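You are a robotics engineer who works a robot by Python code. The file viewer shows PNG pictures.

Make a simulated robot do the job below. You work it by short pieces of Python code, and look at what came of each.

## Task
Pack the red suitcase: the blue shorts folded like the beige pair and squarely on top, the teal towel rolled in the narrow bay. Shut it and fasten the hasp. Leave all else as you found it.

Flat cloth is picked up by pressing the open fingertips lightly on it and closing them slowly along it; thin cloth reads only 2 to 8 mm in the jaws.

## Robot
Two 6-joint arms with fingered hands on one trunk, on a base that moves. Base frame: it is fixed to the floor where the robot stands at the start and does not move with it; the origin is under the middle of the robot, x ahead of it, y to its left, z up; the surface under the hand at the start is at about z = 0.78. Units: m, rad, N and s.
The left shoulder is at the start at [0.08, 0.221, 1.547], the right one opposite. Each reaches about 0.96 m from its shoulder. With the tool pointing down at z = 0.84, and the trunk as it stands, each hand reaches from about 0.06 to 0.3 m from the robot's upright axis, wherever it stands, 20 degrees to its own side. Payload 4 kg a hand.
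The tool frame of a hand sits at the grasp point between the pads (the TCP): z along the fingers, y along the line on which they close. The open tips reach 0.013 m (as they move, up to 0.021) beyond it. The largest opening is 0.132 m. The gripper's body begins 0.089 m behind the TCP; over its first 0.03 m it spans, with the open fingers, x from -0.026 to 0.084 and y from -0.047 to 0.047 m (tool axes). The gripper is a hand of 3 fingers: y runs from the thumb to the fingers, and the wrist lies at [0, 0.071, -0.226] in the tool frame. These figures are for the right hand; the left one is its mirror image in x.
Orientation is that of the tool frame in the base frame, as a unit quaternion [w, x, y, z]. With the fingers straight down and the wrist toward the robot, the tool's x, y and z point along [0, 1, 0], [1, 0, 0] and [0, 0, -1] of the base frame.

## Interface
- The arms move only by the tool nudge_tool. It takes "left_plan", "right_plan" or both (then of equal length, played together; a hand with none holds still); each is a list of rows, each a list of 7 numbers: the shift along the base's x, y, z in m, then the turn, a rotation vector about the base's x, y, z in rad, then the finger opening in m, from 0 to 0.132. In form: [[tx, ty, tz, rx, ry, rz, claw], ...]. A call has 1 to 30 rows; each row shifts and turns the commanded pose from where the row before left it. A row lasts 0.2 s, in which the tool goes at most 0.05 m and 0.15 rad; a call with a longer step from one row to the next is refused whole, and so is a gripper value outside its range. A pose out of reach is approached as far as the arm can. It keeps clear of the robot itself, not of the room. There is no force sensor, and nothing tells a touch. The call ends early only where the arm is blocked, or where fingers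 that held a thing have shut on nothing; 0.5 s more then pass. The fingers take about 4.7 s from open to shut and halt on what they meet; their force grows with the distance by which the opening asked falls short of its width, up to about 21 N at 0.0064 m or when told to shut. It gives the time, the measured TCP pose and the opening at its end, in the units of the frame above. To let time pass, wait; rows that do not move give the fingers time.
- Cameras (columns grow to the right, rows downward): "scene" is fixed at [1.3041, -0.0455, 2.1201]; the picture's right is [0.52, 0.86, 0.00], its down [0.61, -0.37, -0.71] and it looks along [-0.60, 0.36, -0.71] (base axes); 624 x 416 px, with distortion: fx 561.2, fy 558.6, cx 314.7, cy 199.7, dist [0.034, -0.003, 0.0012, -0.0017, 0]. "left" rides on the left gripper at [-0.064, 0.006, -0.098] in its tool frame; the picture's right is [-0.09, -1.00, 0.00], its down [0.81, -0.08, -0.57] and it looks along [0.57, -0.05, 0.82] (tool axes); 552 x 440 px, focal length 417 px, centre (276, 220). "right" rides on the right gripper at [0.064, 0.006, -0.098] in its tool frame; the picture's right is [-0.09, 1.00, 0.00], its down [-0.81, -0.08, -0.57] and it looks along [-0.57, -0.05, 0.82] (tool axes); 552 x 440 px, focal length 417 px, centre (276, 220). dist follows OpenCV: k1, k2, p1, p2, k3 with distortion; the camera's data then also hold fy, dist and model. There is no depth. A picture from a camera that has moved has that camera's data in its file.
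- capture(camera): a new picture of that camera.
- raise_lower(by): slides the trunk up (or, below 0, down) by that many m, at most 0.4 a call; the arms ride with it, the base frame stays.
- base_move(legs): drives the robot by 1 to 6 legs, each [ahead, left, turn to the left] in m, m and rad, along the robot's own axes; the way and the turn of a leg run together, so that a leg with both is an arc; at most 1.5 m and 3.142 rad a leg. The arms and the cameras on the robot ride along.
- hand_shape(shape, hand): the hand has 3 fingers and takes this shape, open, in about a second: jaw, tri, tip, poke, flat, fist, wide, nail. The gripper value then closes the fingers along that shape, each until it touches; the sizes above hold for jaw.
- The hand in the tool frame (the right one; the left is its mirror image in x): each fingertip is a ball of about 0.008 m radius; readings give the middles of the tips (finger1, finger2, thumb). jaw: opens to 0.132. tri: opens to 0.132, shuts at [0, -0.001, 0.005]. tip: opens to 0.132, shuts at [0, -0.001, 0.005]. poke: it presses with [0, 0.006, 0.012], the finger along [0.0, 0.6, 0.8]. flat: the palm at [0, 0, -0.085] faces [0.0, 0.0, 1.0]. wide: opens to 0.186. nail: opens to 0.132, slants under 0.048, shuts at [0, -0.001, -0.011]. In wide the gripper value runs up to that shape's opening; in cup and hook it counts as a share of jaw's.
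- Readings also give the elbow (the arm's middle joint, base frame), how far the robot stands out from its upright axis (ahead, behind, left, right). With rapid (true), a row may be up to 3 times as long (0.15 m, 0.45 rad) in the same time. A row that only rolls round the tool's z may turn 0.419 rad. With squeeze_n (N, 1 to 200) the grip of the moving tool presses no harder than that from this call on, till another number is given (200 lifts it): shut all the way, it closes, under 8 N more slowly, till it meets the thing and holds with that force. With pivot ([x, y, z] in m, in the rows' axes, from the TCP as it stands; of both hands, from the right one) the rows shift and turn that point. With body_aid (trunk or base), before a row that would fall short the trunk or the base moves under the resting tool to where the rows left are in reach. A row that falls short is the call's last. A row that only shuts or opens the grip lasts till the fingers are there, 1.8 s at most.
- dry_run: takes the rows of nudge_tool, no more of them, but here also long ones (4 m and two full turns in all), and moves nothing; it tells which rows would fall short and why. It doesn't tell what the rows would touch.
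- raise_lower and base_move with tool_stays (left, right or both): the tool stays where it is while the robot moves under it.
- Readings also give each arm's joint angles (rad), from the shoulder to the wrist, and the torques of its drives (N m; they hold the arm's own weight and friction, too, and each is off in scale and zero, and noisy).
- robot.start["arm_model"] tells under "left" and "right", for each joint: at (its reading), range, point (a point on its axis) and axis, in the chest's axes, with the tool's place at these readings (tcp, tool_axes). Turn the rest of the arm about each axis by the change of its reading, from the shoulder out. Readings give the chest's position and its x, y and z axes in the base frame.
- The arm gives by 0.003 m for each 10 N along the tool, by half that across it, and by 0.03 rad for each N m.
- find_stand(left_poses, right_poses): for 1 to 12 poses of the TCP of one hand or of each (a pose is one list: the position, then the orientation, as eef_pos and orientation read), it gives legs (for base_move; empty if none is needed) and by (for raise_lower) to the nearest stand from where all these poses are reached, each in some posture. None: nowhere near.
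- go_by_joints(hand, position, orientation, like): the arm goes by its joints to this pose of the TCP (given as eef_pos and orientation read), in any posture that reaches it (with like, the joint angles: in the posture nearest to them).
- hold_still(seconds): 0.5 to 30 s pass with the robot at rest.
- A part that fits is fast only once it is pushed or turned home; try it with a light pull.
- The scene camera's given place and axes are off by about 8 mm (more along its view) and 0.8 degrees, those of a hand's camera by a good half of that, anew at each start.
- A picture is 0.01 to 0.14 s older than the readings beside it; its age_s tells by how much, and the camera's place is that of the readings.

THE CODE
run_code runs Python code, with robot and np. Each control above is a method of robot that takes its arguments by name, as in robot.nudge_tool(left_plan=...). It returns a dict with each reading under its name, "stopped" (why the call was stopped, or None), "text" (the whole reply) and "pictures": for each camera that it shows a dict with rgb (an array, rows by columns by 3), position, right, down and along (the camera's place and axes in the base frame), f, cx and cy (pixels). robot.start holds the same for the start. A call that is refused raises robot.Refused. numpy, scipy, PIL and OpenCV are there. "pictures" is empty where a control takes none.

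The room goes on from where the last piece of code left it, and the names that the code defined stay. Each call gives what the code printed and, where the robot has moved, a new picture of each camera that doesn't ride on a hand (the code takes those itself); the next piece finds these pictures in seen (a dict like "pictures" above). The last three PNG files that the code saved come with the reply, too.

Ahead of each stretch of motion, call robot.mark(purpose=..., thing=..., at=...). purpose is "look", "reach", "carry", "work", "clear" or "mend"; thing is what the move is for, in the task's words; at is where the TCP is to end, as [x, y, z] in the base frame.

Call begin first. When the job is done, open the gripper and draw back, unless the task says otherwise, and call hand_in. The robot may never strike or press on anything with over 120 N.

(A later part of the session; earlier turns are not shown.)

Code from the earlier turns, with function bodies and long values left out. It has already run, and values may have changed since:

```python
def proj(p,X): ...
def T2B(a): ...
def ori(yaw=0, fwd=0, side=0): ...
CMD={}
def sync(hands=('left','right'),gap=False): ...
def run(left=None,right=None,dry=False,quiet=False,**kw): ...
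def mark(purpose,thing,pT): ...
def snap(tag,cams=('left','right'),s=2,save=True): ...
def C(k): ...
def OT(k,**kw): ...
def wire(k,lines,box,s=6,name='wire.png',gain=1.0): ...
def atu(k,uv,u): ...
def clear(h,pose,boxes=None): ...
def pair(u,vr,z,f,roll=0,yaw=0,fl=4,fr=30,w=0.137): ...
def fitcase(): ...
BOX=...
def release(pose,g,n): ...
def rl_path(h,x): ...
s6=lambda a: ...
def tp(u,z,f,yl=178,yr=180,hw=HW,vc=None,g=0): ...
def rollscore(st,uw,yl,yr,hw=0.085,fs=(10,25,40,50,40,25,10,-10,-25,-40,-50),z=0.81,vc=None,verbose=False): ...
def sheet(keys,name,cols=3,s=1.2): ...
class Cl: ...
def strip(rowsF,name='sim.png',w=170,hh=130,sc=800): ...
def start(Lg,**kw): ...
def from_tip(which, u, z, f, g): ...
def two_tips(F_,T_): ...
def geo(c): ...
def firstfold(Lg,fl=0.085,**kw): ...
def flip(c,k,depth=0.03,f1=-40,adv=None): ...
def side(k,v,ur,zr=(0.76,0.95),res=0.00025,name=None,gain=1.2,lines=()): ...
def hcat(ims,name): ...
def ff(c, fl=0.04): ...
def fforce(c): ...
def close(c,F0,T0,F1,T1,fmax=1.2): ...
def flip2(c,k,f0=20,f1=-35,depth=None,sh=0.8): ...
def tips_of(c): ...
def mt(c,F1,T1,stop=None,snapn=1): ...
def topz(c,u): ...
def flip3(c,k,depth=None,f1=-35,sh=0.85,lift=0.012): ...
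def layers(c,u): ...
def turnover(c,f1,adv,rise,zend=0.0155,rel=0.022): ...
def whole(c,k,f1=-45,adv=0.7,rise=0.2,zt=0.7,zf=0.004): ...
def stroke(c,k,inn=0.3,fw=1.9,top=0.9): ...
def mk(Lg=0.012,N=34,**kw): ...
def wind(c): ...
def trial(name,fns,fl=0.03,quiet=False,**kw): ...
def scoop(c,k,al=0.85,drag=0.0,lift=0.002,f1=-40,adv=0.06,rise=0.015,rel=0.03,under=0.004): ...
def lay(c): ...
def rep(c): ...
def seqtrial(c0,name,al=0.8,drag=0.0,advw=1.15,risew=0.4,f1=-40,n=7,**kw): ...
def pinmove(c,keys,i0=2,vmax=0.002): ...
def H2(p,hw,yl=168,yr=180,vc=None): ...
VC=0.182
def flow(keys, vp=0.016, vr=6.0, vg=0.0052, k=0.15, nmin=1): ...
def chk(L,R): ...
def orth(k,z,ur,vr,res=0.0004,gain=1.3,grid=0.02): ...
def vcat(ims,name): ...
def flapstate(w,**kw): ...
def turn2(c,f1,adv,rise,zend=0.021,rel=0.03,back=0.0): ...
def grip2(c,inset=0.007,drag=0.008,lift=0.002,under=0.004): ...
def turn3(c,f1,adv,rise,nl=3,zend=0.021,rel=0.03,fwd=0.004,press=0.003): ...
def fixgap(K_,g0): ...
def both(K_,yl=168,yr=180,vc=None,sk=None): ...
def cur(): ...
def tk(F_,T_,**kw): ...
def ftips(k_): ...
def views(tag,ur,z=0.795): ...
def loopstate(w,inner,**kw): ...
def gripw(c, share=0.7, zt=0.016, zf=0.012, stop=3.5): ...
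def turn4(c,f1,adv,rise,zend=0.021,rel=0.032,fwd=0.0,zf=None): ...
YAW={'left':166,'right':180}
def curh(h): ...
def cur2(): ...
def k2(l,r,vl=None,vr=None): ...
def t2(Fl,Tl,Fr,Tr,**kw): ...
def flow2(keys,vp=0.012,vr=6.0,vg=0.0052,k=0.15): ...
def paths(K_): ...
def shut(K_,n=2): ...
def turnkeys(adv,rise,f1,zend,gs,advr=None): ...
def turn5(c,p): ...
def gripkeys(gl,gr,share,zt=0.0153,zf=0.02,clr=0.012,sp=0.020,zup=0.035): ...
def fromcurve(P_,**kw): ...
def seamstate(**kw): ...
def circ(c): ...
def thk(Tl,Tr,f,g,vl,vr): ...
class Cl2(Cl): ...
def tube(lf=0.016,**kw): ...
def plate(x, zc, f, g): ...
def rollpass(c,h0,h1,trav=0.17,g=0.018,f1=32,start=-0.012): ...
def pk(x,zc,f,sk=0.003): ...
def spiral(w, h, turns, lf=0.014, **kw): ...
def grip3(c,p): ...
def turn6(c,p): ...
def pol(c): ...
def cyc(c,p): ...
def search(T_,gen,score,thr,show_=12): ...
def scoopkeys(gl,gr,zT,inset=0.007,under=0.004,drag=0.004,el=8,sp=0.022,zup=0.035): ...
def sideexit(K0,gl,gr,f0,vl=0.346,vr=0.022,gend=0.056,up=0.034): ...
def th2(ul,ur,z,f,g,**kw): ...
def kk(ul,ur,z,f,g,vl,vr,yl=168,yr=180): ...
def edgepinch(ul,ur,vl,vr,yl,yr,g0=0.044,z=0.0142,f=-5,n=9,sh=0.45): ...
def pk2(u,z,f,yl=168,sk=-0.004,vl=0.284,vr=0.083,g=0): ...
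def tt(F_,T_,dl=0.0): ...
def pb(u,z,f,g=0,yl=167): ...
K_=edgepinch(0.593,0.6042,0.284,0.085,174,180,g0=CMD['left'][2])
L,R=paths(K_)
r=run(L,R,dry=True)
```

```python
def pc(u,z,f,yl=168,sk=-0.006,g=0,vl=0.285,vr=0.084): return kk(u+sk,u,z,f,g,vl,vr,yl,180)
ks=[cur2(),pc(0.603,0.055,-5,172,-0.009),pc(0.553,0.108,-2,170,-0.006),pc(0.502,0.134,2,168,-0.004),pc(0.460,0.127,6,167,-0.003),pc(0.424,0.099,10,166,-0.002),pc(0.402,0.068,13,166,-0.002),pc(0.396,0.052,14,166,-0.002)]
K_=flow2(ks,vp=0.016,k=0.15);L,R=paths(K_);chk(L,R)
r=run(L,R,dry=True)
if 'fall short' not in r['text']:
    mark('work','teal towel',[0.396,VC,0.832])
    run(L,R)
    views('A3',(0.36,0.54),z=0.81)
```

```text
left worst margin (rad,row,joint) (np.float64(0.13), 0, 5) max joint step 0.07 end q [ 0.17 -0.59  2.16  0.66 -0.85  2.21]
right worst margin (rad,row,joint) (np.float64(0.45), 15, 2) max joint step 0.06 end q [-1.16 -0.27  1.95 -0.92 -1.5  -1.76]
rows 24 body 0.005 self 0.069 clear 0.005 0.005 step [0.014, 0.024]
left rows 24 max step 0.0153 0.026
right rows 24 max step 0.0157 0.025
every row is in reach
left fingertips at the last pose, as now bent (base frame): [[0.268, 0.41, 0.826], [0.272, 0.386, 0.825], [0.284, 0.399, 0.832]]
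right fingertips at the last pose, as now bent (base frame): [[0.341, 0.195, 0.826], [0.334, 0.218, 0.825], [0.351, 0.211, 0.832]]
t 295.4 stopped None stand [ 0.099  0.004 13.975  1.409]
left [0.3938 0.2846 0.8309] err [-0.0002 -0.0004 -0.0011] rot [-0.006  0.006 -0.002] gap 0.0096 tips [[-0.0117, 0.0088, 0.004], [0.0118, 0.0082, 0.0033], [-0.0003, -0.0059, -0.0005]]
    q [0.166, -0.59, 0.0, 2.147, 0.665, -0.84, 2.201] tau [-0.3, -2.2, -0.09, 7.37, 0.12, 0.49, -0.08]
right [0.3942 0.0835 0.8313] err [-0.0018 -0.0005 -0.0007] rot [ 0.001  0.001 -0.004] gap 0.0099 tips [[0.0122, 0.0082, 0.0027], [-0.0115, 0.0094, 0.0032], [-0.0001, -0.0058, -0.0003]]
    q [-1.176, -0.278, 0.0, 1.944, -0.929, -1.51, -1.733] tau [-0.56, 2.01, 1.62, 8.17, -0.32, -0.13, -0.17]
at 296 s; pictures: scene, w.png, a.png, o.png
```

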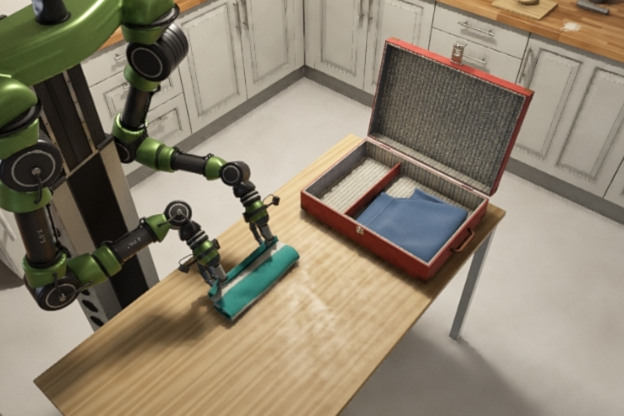

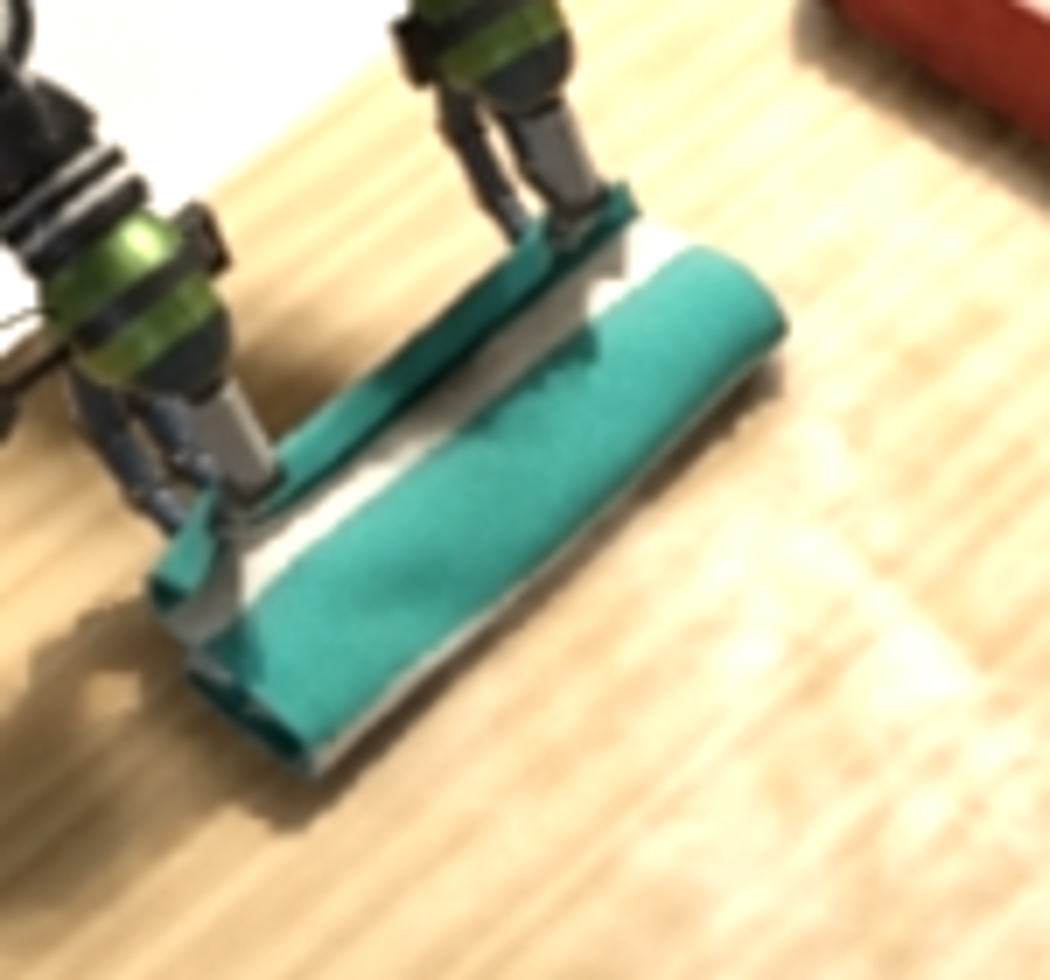

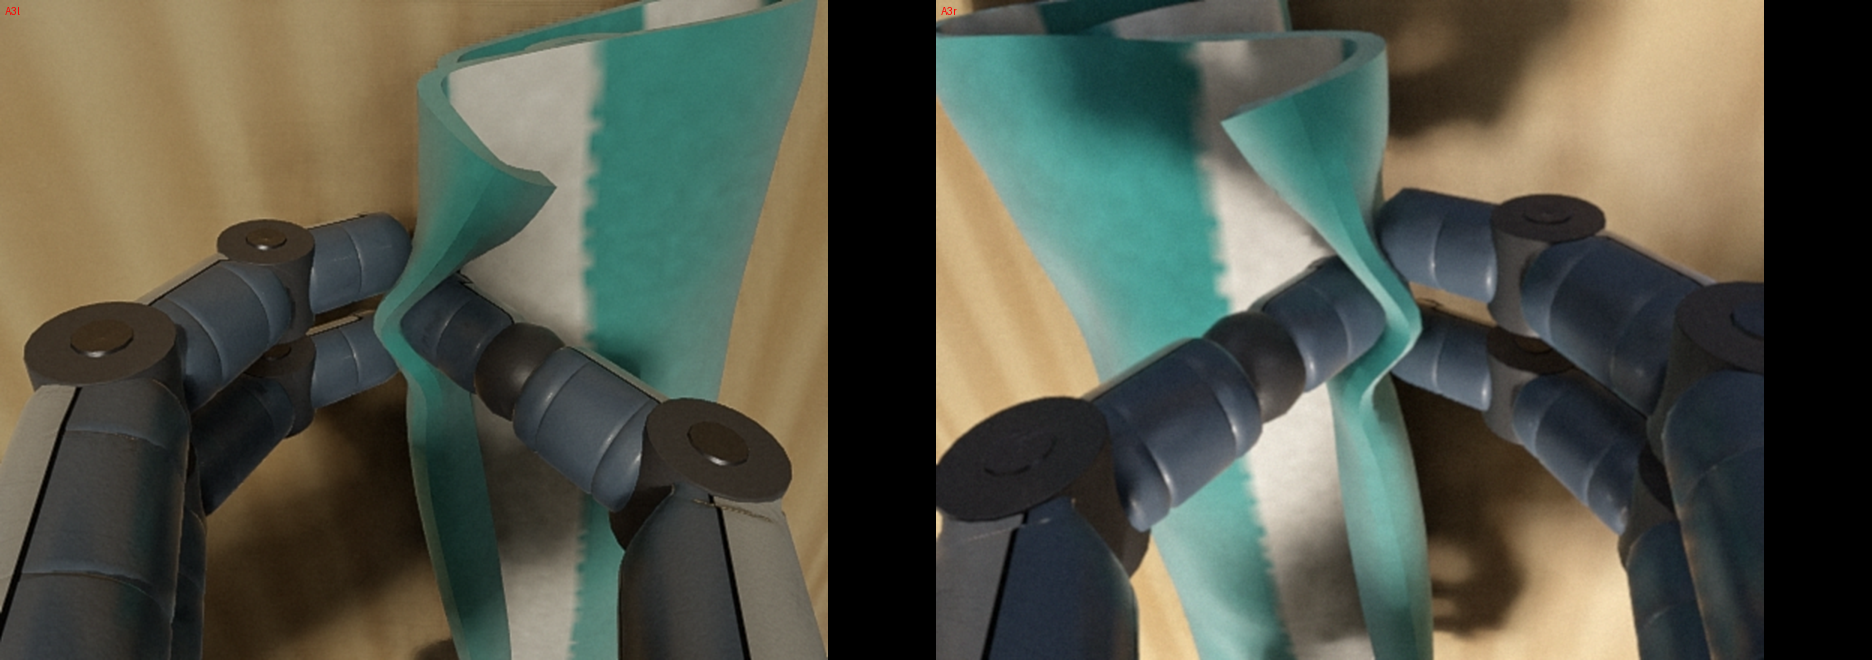

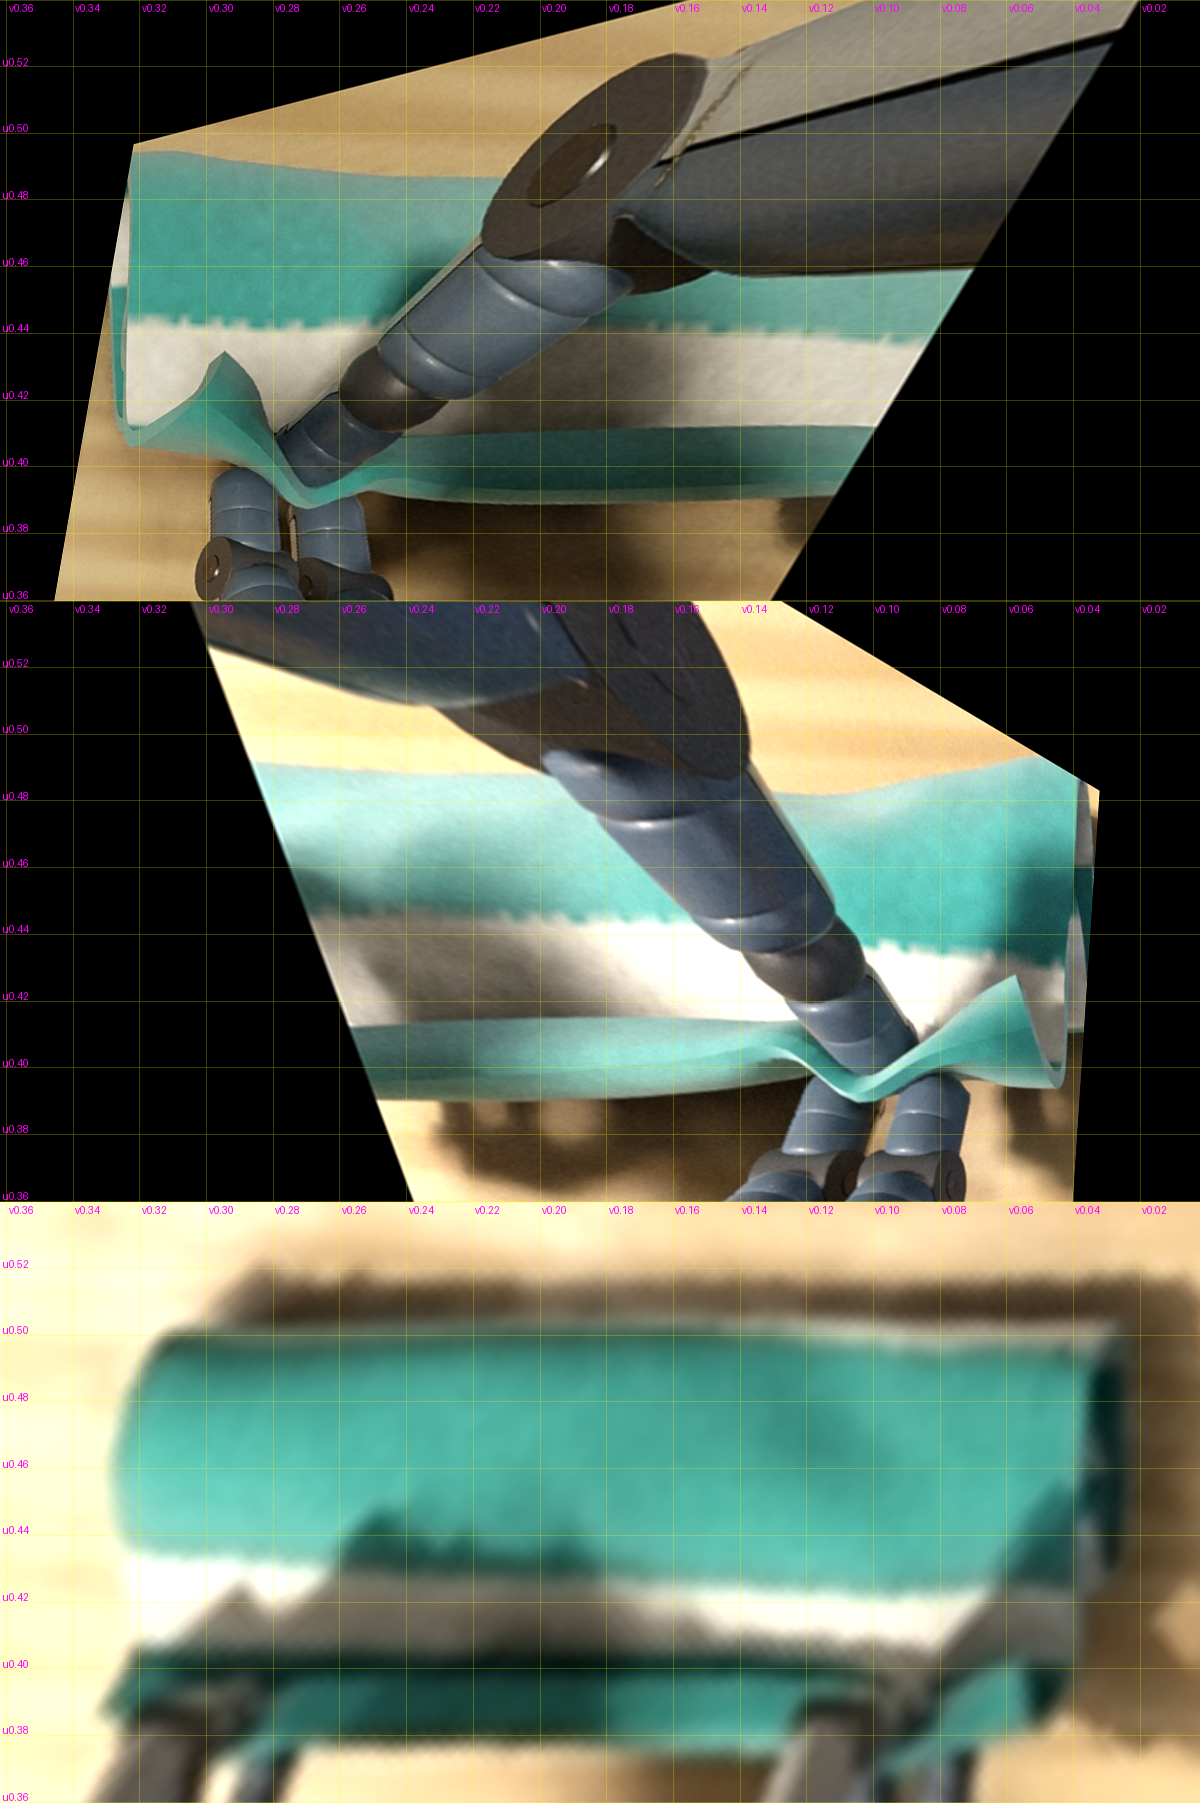

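```python
YAW.update(left=166)
def tv(F_,T_,vl,vr): return t2(F_,T_,F_,T_,vl=vl,vr=vr)
k1=tv((0.377,0.044),(0.406,0.052),0.285,0.084);print(k1)
K2=flow2([k1,tv((0.360,0.048),(0.413,0.064),0.283,0.086),tv((0.366,0.062),(0.455,0.072),0.272,0.096),tv((0.386,0.060),(0.502,0.060),0.259,0.108)],vp=0.012,vg=0.0054,k=0.05)
K_=np.vstack([[k1],K2]);L,R=paths(K_);chk(L,R);print(np.round(K_[:,6:10],4).tolist())
r=run(L,R,dry=True)
if 'fall short' not in r['text']:
    mark('reach','teal towel',[0.448,VC,0.80])
    run(L,R)
    views('A4',(0.35,0.53),z=0.80)
```

```text
[np.float64(0.39030331950843383), np.float64(0.052337966781927335), np.float64(15.422161318738658), np.float64(0.01408321791298267), 0.285, 166, np.float64(0.39030331950843383), np.float64(0.052337966781927335), np.float64(15.422161318738658), np.float64(0.01408321791298267), 0.084, 180]
left worst margin (rad,row,joint) (np.float64(0.3), 17, 5) max joint step 0.08 end q [-0.09 -0.32  2.1   0.28 -1.13  2.71]
right worst margin (rad,row,joint) (np.float64(0.45), 4, 4) max joint step 0.04 end q [-0.87 -0.12  1.92 -0.62 -1.47 -2.07]
rows 18 body -0.003 self 0.048 clear 0.035 0.036 step [0.008, 0.035]
[[0.3903, 0.0523, 15.4222, 0.0141], [0.3883, 0.0535, 15.96, 0.0179], [0.3866, 0.0552, 16.4352, 0.0231], [0.3856, 0.0568, 16.685, 0.0284], [0.3853, 0.0585, 16.7819, 0.0336], [0.3852, 0.0601, 16.7984, 0.0388], [0.3859, 0.062, 16.4222, 0.044], [0.3883, 0.0642, 15.2495, 0.0492], [0.3919, 0.0664, 13.5208, 0.0544], [0.3964, 0.0685, 11.4829, 0.0596], [0.4015, 0.0702, 9.3824, 0.0649], [0.4066, 0.0713, 7.4659, 0.0701], [0.4117, 0.0714, 5.9488, 0.0753], [0.4173, 0.071, 4.5926, 0.0805], [0.4237, 0.07, 3.2894, 0.0857], [0.4307, 0.0684, 2.0402, 0.0909], [0.4382, 0.0664, 0.8459, 0.0962], [0.444, 0.0645, 0.0, 0.1]]
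left rows 18 max step 0.0083 0.037
right rows 18 max step 0.0082 0.037
every row is in reach
left fingertips at the last pose, as now bent (base frame): [[0.324, 0.402, 0.839], [0.327, 0.378, 0.84], [0.34, 0.391, 0.843]]
right fingertips at the last pose, as now bent (base frame): [[0.379, 0.233, 0.841], [0.37, 0.256, 0.84], [0.388, 0.249, 0.844]]
t 301.1 stopped None stand [ 0.1    0.004 13.97   1.409]
left [0.4466 0.2595 0.8401] err [ 0.0026  0.0005 -0.0044] rot [-0.003  0.014  0.001] gap 0.1023 tips [[-0.0122, 0.0565, 0.0065], [0.012, 0.0579, 0.0054], [0.0007, -0.0594, 0.0036]]
    q [-0.091, -0.323, 0.0, 2.077, 0.279, -1.124, 2.709] tau [0.34, 2.78, 0.08, 7.0, 0.2, 0.7, -0.08]
right [0.4429 0.1077 0.8439] err [-0.0011 -0.0003 -0.0006] rot [-0.003 -0.002 -0.004] gap 0.0987 tips [[0.0118, 0.0576, 0.0049], [-0.0114, 0.0585, 0.005], [0.0003, -0.0586, 0.0038]]
    q [-0.887, -0.129, 0.0, 1.918, -0.628, -1.471, -2.047] tau [-1.48, 4.32, 1.66, 8.43, -0.24, 0.09, -0.03]
at 301 s; pictures: scene, w.png, a.png, o.png
```

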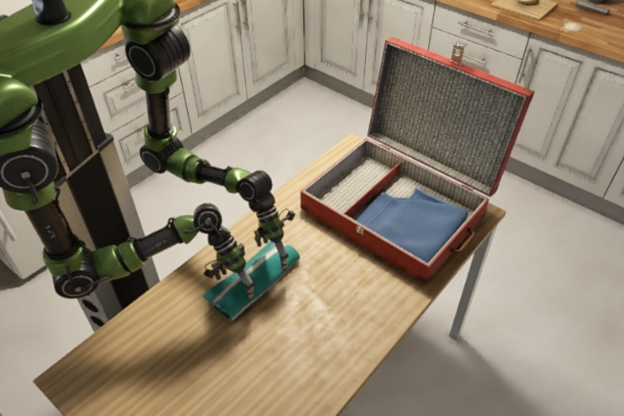

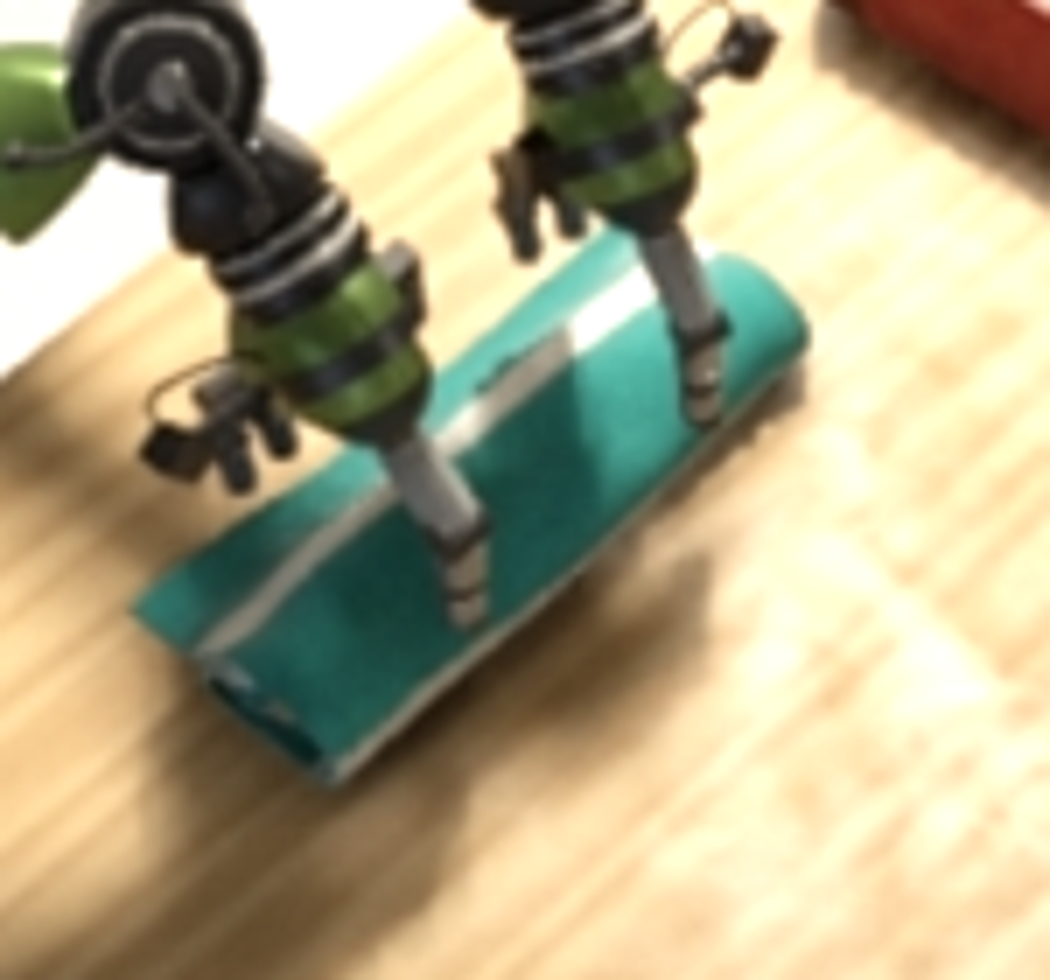

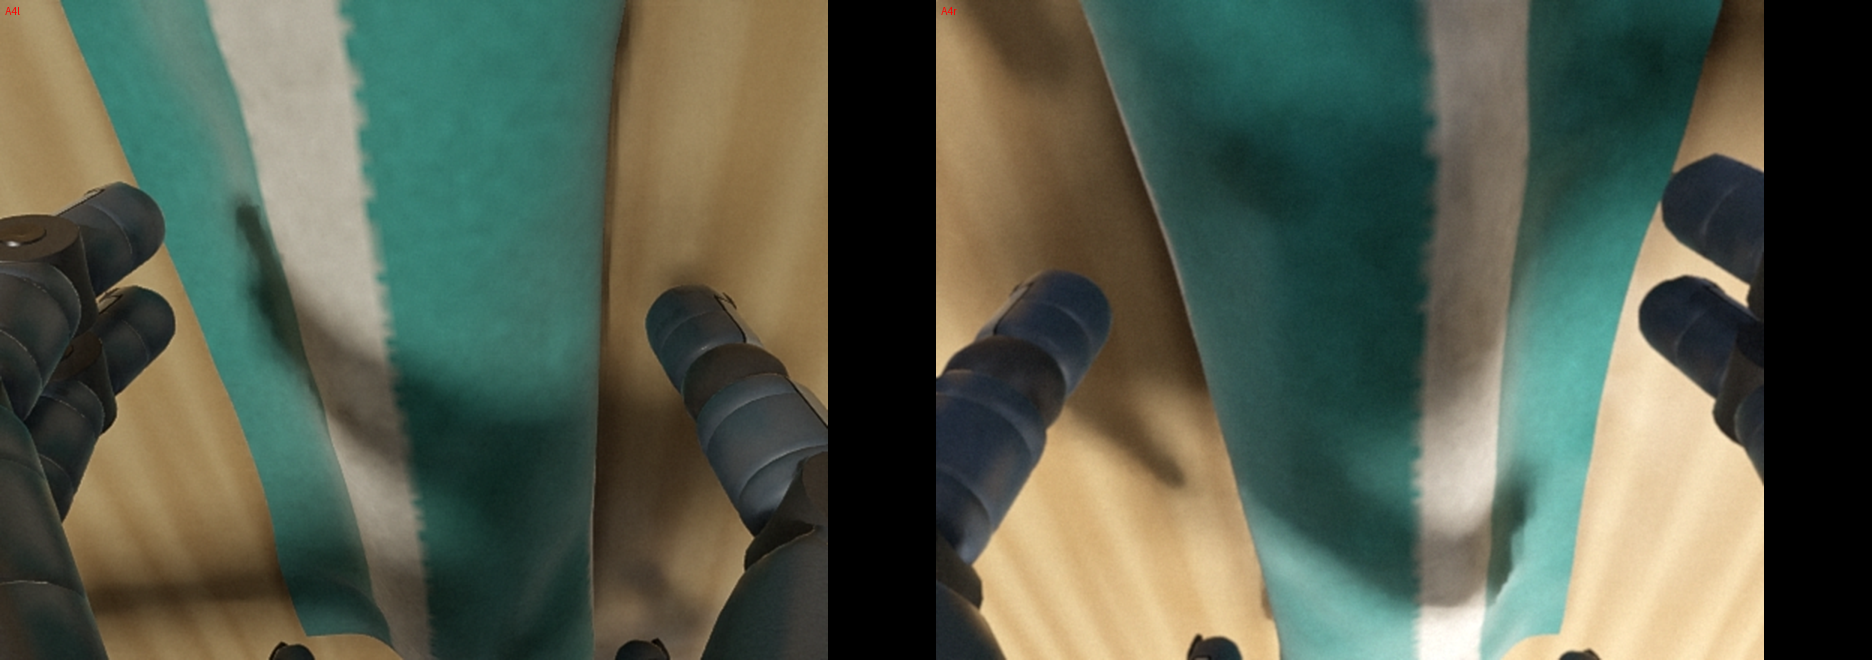

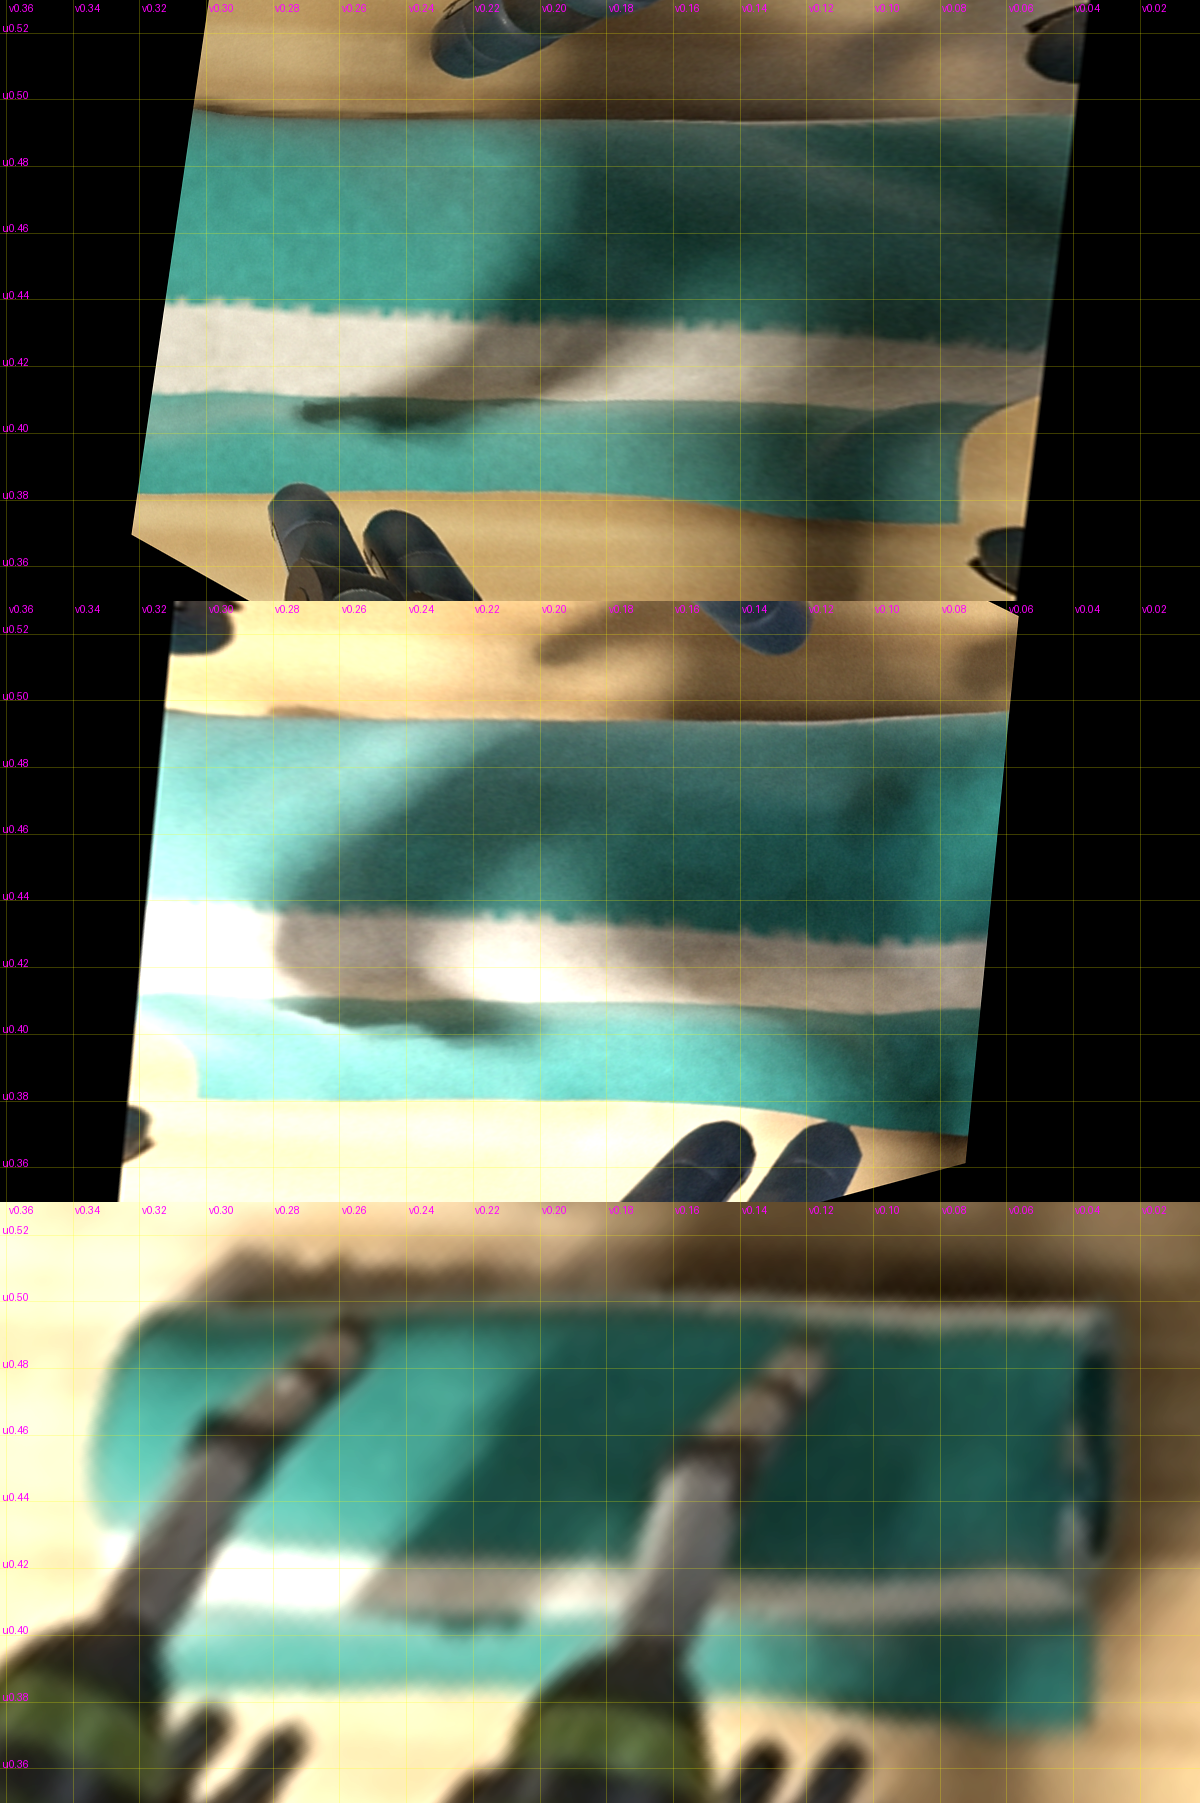

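```python
K1=flow2([cur2(),tt((0.388,0.035),(0.506,0.037)),tt((0.390,0.0150),(0.506,0.019))],vp=0.010,k=0.25)
K2=flow2([tt((0.390,0.0150),(0.506,0.019)),tt((0.406,0.0145),(0.497,0.019)),tt((0.420,0.017),(0.487,0.023)),tt((0.434,0.025),(0.476,0.031))],vg=0.0054,k=0.01)
K_=np.vstack([K1,K2]);L,R=paths(K_);chk(L,R);print(np.round(K_[:,6:10],4).tolist())
r=run(L,R,dry=True)
if 'fall short' not in r['text']:
    run(L,R)
    views('A5',(0.37,0.53),z=0.81)
```

```text
left worst margin (rad,row,joint) (np.float64(0.3), 0, 5) max joint step 0.03 end q [-0.07 -0.39  2.01  0.37 -0.87  2.59]
right worst margin (rad,row,joint) (np.float64(0.55), 0, 4) max joint step 0.03 end q [-0.93 -0.15  1.82 -0.78 -1.35 -1.92]
rows 20 body 0.024 self 0.038 clear 0.006 0.006 step [0.009, 0.011]
[[0.4447, 0.0603, 0.1452, 0.1007], [0.4458, 0.0517, 0.4801, 0.1016], [0.4467, 0.0431, 0.8541, 0.102], [0.4473, 0.0344, 1.2672, 0.1018], [0.4477, 0.0257, 1.7339, 0.1008], [0.4478, 0.0215, 1.9749, 0.1001], [0.4487, 0.0214, 2.0378, 0.0948], [0.4495, 0.0213, 2.1828, 0.0895], [0.4502, 0.0213, 2.3888, 0.0843], [0.4509, 0.0212, 2.6346, 0.079], [0.4514, 0.0213, 2.905, 0.0738], [0.4519, 0.0216, 3.2935, 0.0685], [0.4523, 0.0223, 3.8003, 0.0632], [0.4527, 0.0232, 4.373, 0.058], [0.453, 0.0242, 4.9593, 0.0527], [0.4533, 0.0253, 5.533, 0.0475], [0.4536, 0.0267, 6.1369, 0.0422], [0.4539, 0.0284, 6.7723, 0.0369], [0.4541, 0.0303, 7.4373, 0.0317], [0.4544, 0.0325, 8.1301, 0.0264]]
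left rows 20 max step 0.0087 0.012
right rows 20 max step 0.0087 0.012
every row is in reach
left fingertips at the last pose, as now bent (base frame): [[0.289, 0.402, 0.796], [0.29, 0.378, 0.795], [0.405, 0.401, 0.812]]
right fingertips at the last pose, as now bent (base frame): [[0.343, 0.221, 0.798], [0.335, 0.244, 0.798], [0.448, 0.27, 0.816]]
t 305.6 stopped None stand [ 0.1    0.004 13.97   1.409]
left [0.4569 0.2596 0.808 ] err [ 0.0025  0.0006 -0.0045] rot [-0.003  0.017 -0.   ] gap 0.0271 tips [[-0.012, 0.0208, 0.0059], [0.0118, 0.0224, 0.0051], [0.0002, -0.0195, 0.0023]]
    q [-0.079, -0.377, 0.0, 1.991, 0.365, -0.864, 2.594] tau [-0.19, 2.8, 0.18, 8.08, -0.05, 0.61, -0.06]
right [0.4525 0.1078 0.8112] err [-0.0018 -0.0002 -0.0013] rot [-0.001 -0.001 -0.005] gap 0.0257 tips [[0.0119, 0.0203, 0.0051], [-0.0113, 0.02, 0.0055], [0.0003, -0.0205, 0.003]]
    q [-0.946, -0.157, 0.0, 1.815, -0.791, -1.354, -1.892] tau [-1.18, 3.85, 1.74, 8.39, -0.44, -0.14, -0.11]
at 306 s; pictures: scene, w.png, a.png, o.png
```

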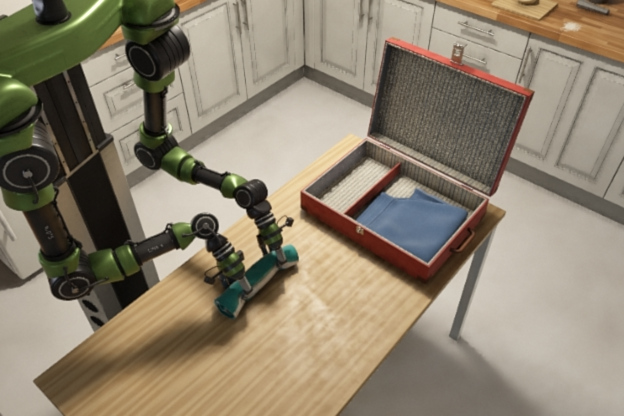

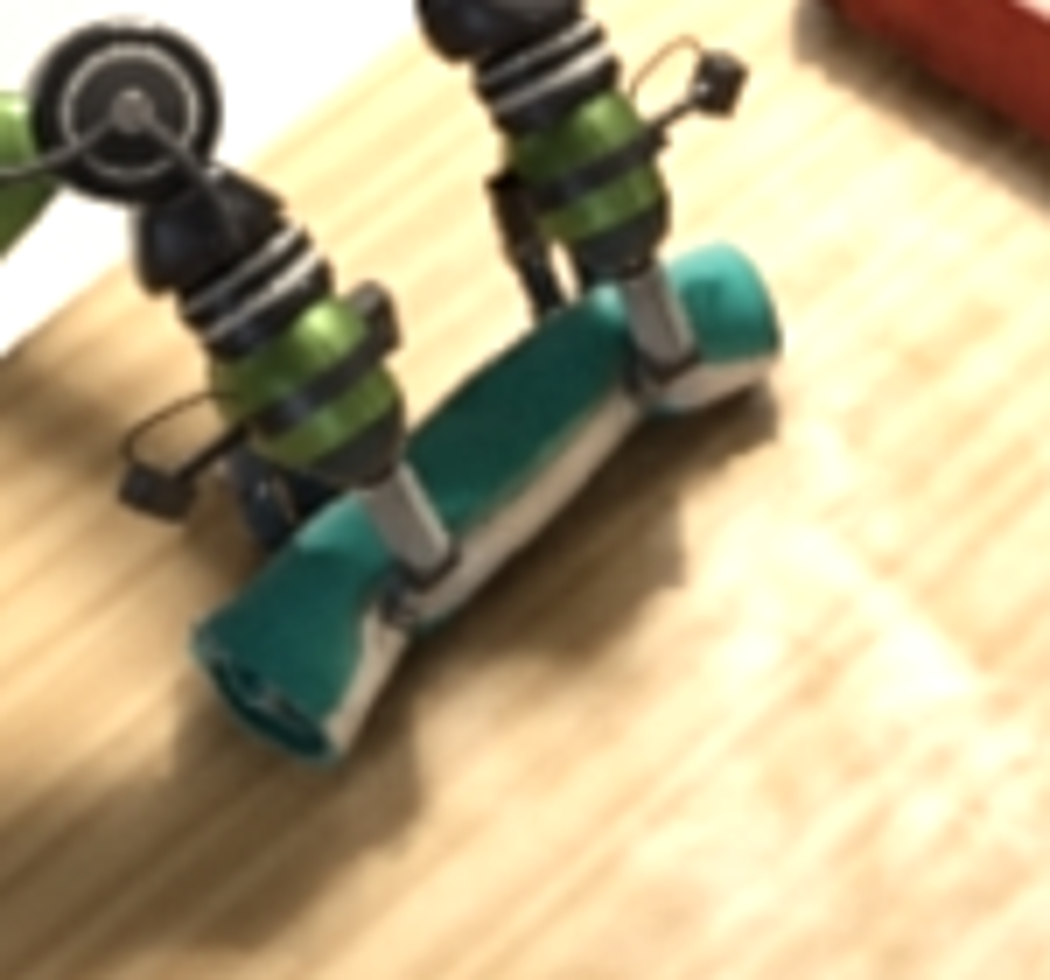

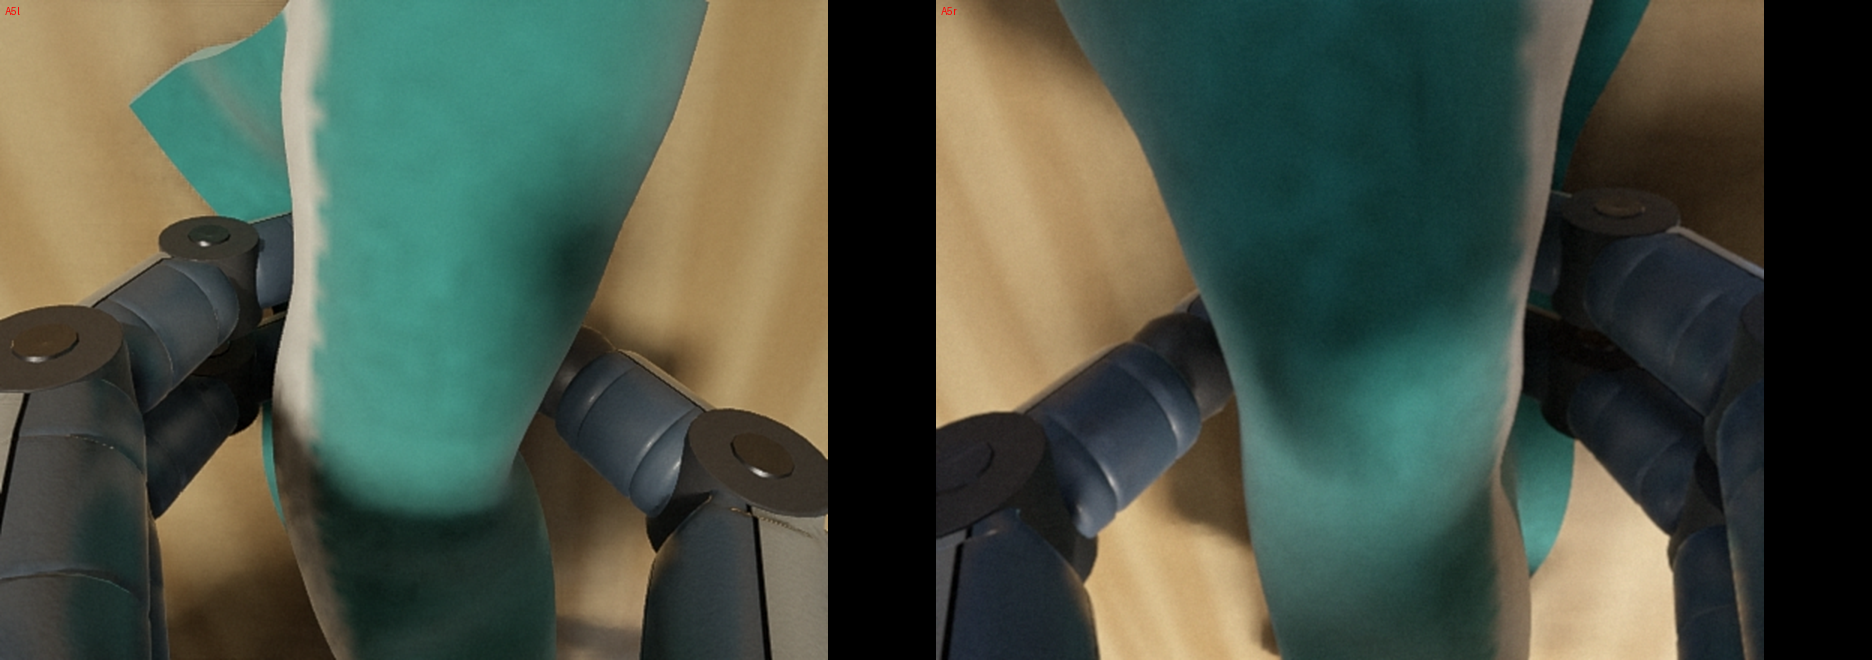

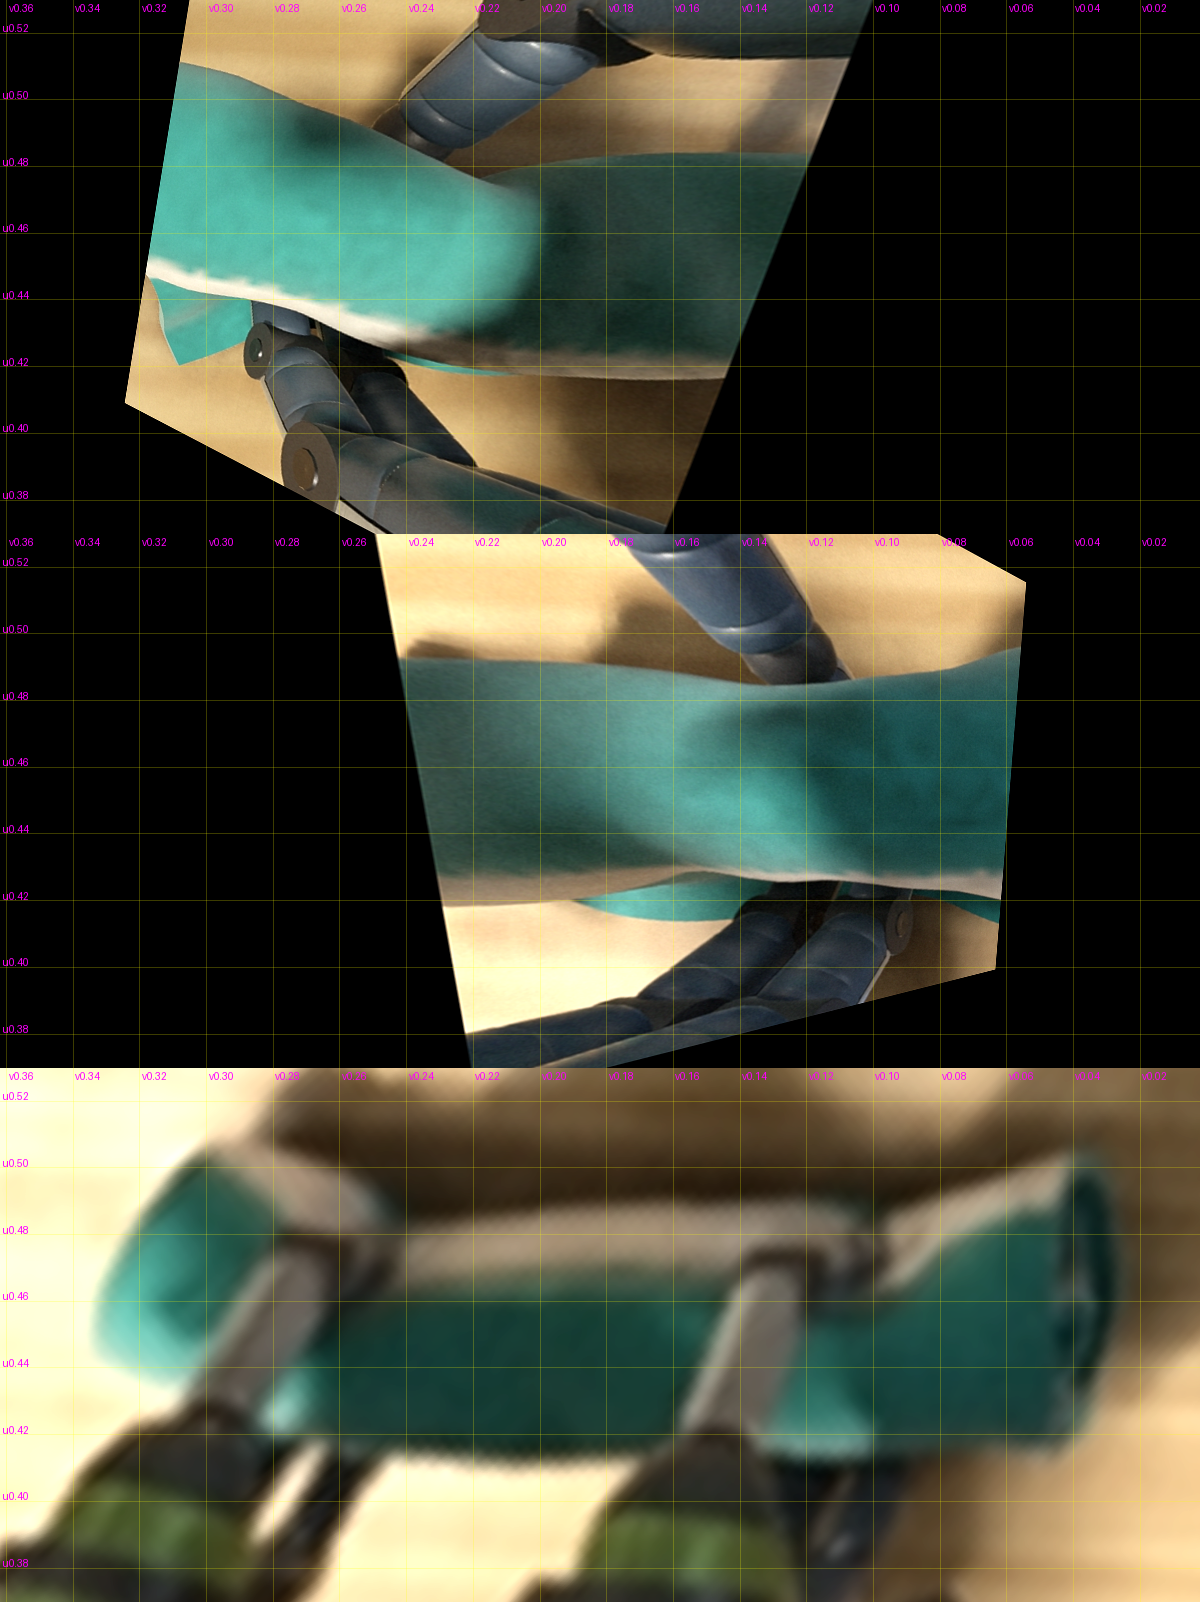

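```python
BOX2=dict(BOX);BOX2['lid']=((0.355,0.841),(0.852,0.97),(0.866,1.22));BOX2.pop('table');BOX2['floor']=((0.355,0.841),(0.495,0.85),(0.78,0.791))
for f in (-10,-18,-25):
    for z,g in [(0.825,0.026),(0.83,0.05),(0.83,0.07),(0.84,0.08),(0.85,0.09)]:
        best=[]
        for u in np.arange(0.40,0.46,0.004):
            best.append((min(clear('left',(np.array([u,0.747,z]),ori(170,f),g),BOX2),clear('right',(np.array([u,0.597,z]),ori(180,f),g),BOX2)),round(u,3)))
        m=max(b[0][0] for b in best);print(f,z,g,[(float(b[0][0]),b[0][1],float(b[1])) for b in best if b[0][0]>=m-0.001])
```

```text
-10 0.825 0.026 [(0.01, 'near', 0.428), (0.01, 'div', 0.432)]
-10 0.83 0.05 [(0.007, 'div', 0.432)]
-10 0.83 0.07 [(0.002, 'div', 0.432)]
-10 0.84 0.08 [(0.0, 'near', 0.432)]
-10 0.85 0.09 [(0.001, 'near', 0.432), (0.002, 'div', 0.436)]
-18 0.825 0.026 [(0.01, 'div', 0.424)]
-18 0.83 0.05 [(0.006, 'near', 0.424), (0.005, 'div', 0.428)]
-18 0.83 0.07 [(0.001, 'div', 0.428)]
-18 0.84 0.08 [(0.002, 'div', 0.428)]
-18 0.85 0.09 [(0.001, 'near', 0.428)]
-25 0.825 0.026 [(0.01, 'div', 0.42)]
-25 0.83 0.05 [(0.006, 'near', 0.42)]
-25 0.83 0.07 [(-0.001, 'near', 0.42), (-0.001, 'div', 0.424)]
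-25 0.84 0.08 [(-0.0, 'near', 0.42), (0.001, 'div', 0.424)]
-25 0.85 0.09 [(-0.0, 'near', 0.424), (-0.0, 'div', 0.428)]
at 306 s; pictures: none, as the robot has not moved
```

```python
sync()
K_=flow2([cur2(),kk(0.450,0.450,0.085,2,0.024,0.259,0.108,167),kk(0.432,0.432,0.150,-6,0.023,0.259,0.108,167)],vp=0.02,k=0.3)
L,R=paths(K_);chk(L,R);print([round(p[2],4) for p in L])
r=run(L,R,dry=True)
if 'fall short' not in r['text']:
    mark('carry','teal towel',[0.425,0.672,0.83])
    run(L,R)
    snap('A6',cams=('left','right','scene'),save=False);sheet(['A6l','A6r'],'a.png',cols=2,s=1.3)
    c_=proj(C('A6s'),T2B(np.array([[0.44,VC,0.92]])))[0].astype(int)
    wire('A6s',[],(c_[0]-75,c_[1]-70,c_[0]+75,c_[1]+70),s=7,name='w.png',gain=1.3)
```

```text
left worst margin (rad,row,joint) (np.float64(0.17), 8, 5) max joint step 0.1 end q [-0.1  -0.23  2.3   0.22 -1.51  2.83]
right worst margin (rad,row,joint) (np.float64(0.26), 8, 4) max joint step 0.07 end q [-0.84 -0.04  2.12 -0.52 -1.75 -2.24]
rows 9 body 0.02 self 0.033 clear 0.018 0.021 step [0.018, 0.035]
[np.float64(0.0264), np.float64(0.0264), np.float64(0.0264), np.float64(0.0264), np.float64(0.0264), np.float64(0.0234), np.float64(0.0234), np.float64(0.0234), np.float64(0.0234)]
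left rows 9 max step 0.0177 0.038
right rows 9 max step 0.0179 0.037
every row is in reach
left fingertips at the last pose, as now bent (base frame): [[0.303, 0.396, 0.928], [0.304, 0.372, 0.928], [0.338, 0.388, 0.927]]
right fingertips at the last pose, as now bent (base frame): [[0.356, 0.226, 0.927], [0.348, 0.248, 0.926], [0.392, 0.251, 0.924]]
t 308.5 stopped None stand [ 0.1    0.004 13.97   1.409]
left [0.4321 0.259  0.9303] err [ 0.0001 -0.      0.0003] rot [-0.001 -0.004 -0.   ] gap 0.0238 tips [[-0.0124, 0.0197, 0.0058], [0.0118, 0.0186, 0.0045], [0.0001, -0.0217, 0.004]]
    q [-0.103, -0.248, 0.0, 2.304, 0.223, -1.494, 2.827] tau [-0.37, 4.84, -0.13, 6.79, -0.1, 0.38, -0.03]
right [0.4322 0.1083 0.9304] err [0.0002 0.0003 0.0004] rot [-0.001 -0.003  0.001] gap 0.0244 tips [[0.0119, 0.0203, 0.0051], [-0.0124, 0.021, 0.0053], [-0.0003, -0.0195, 0.0042]]
    q [-0.852, -0.052, 0.0, 2.121, -0.532, -1.74, -2.229] tau [-0.4, 5.95, 1.57, 8.36, 0.0, -0.13, -0.13]
at 308 s; pictures: scene, a.png, w.png
```

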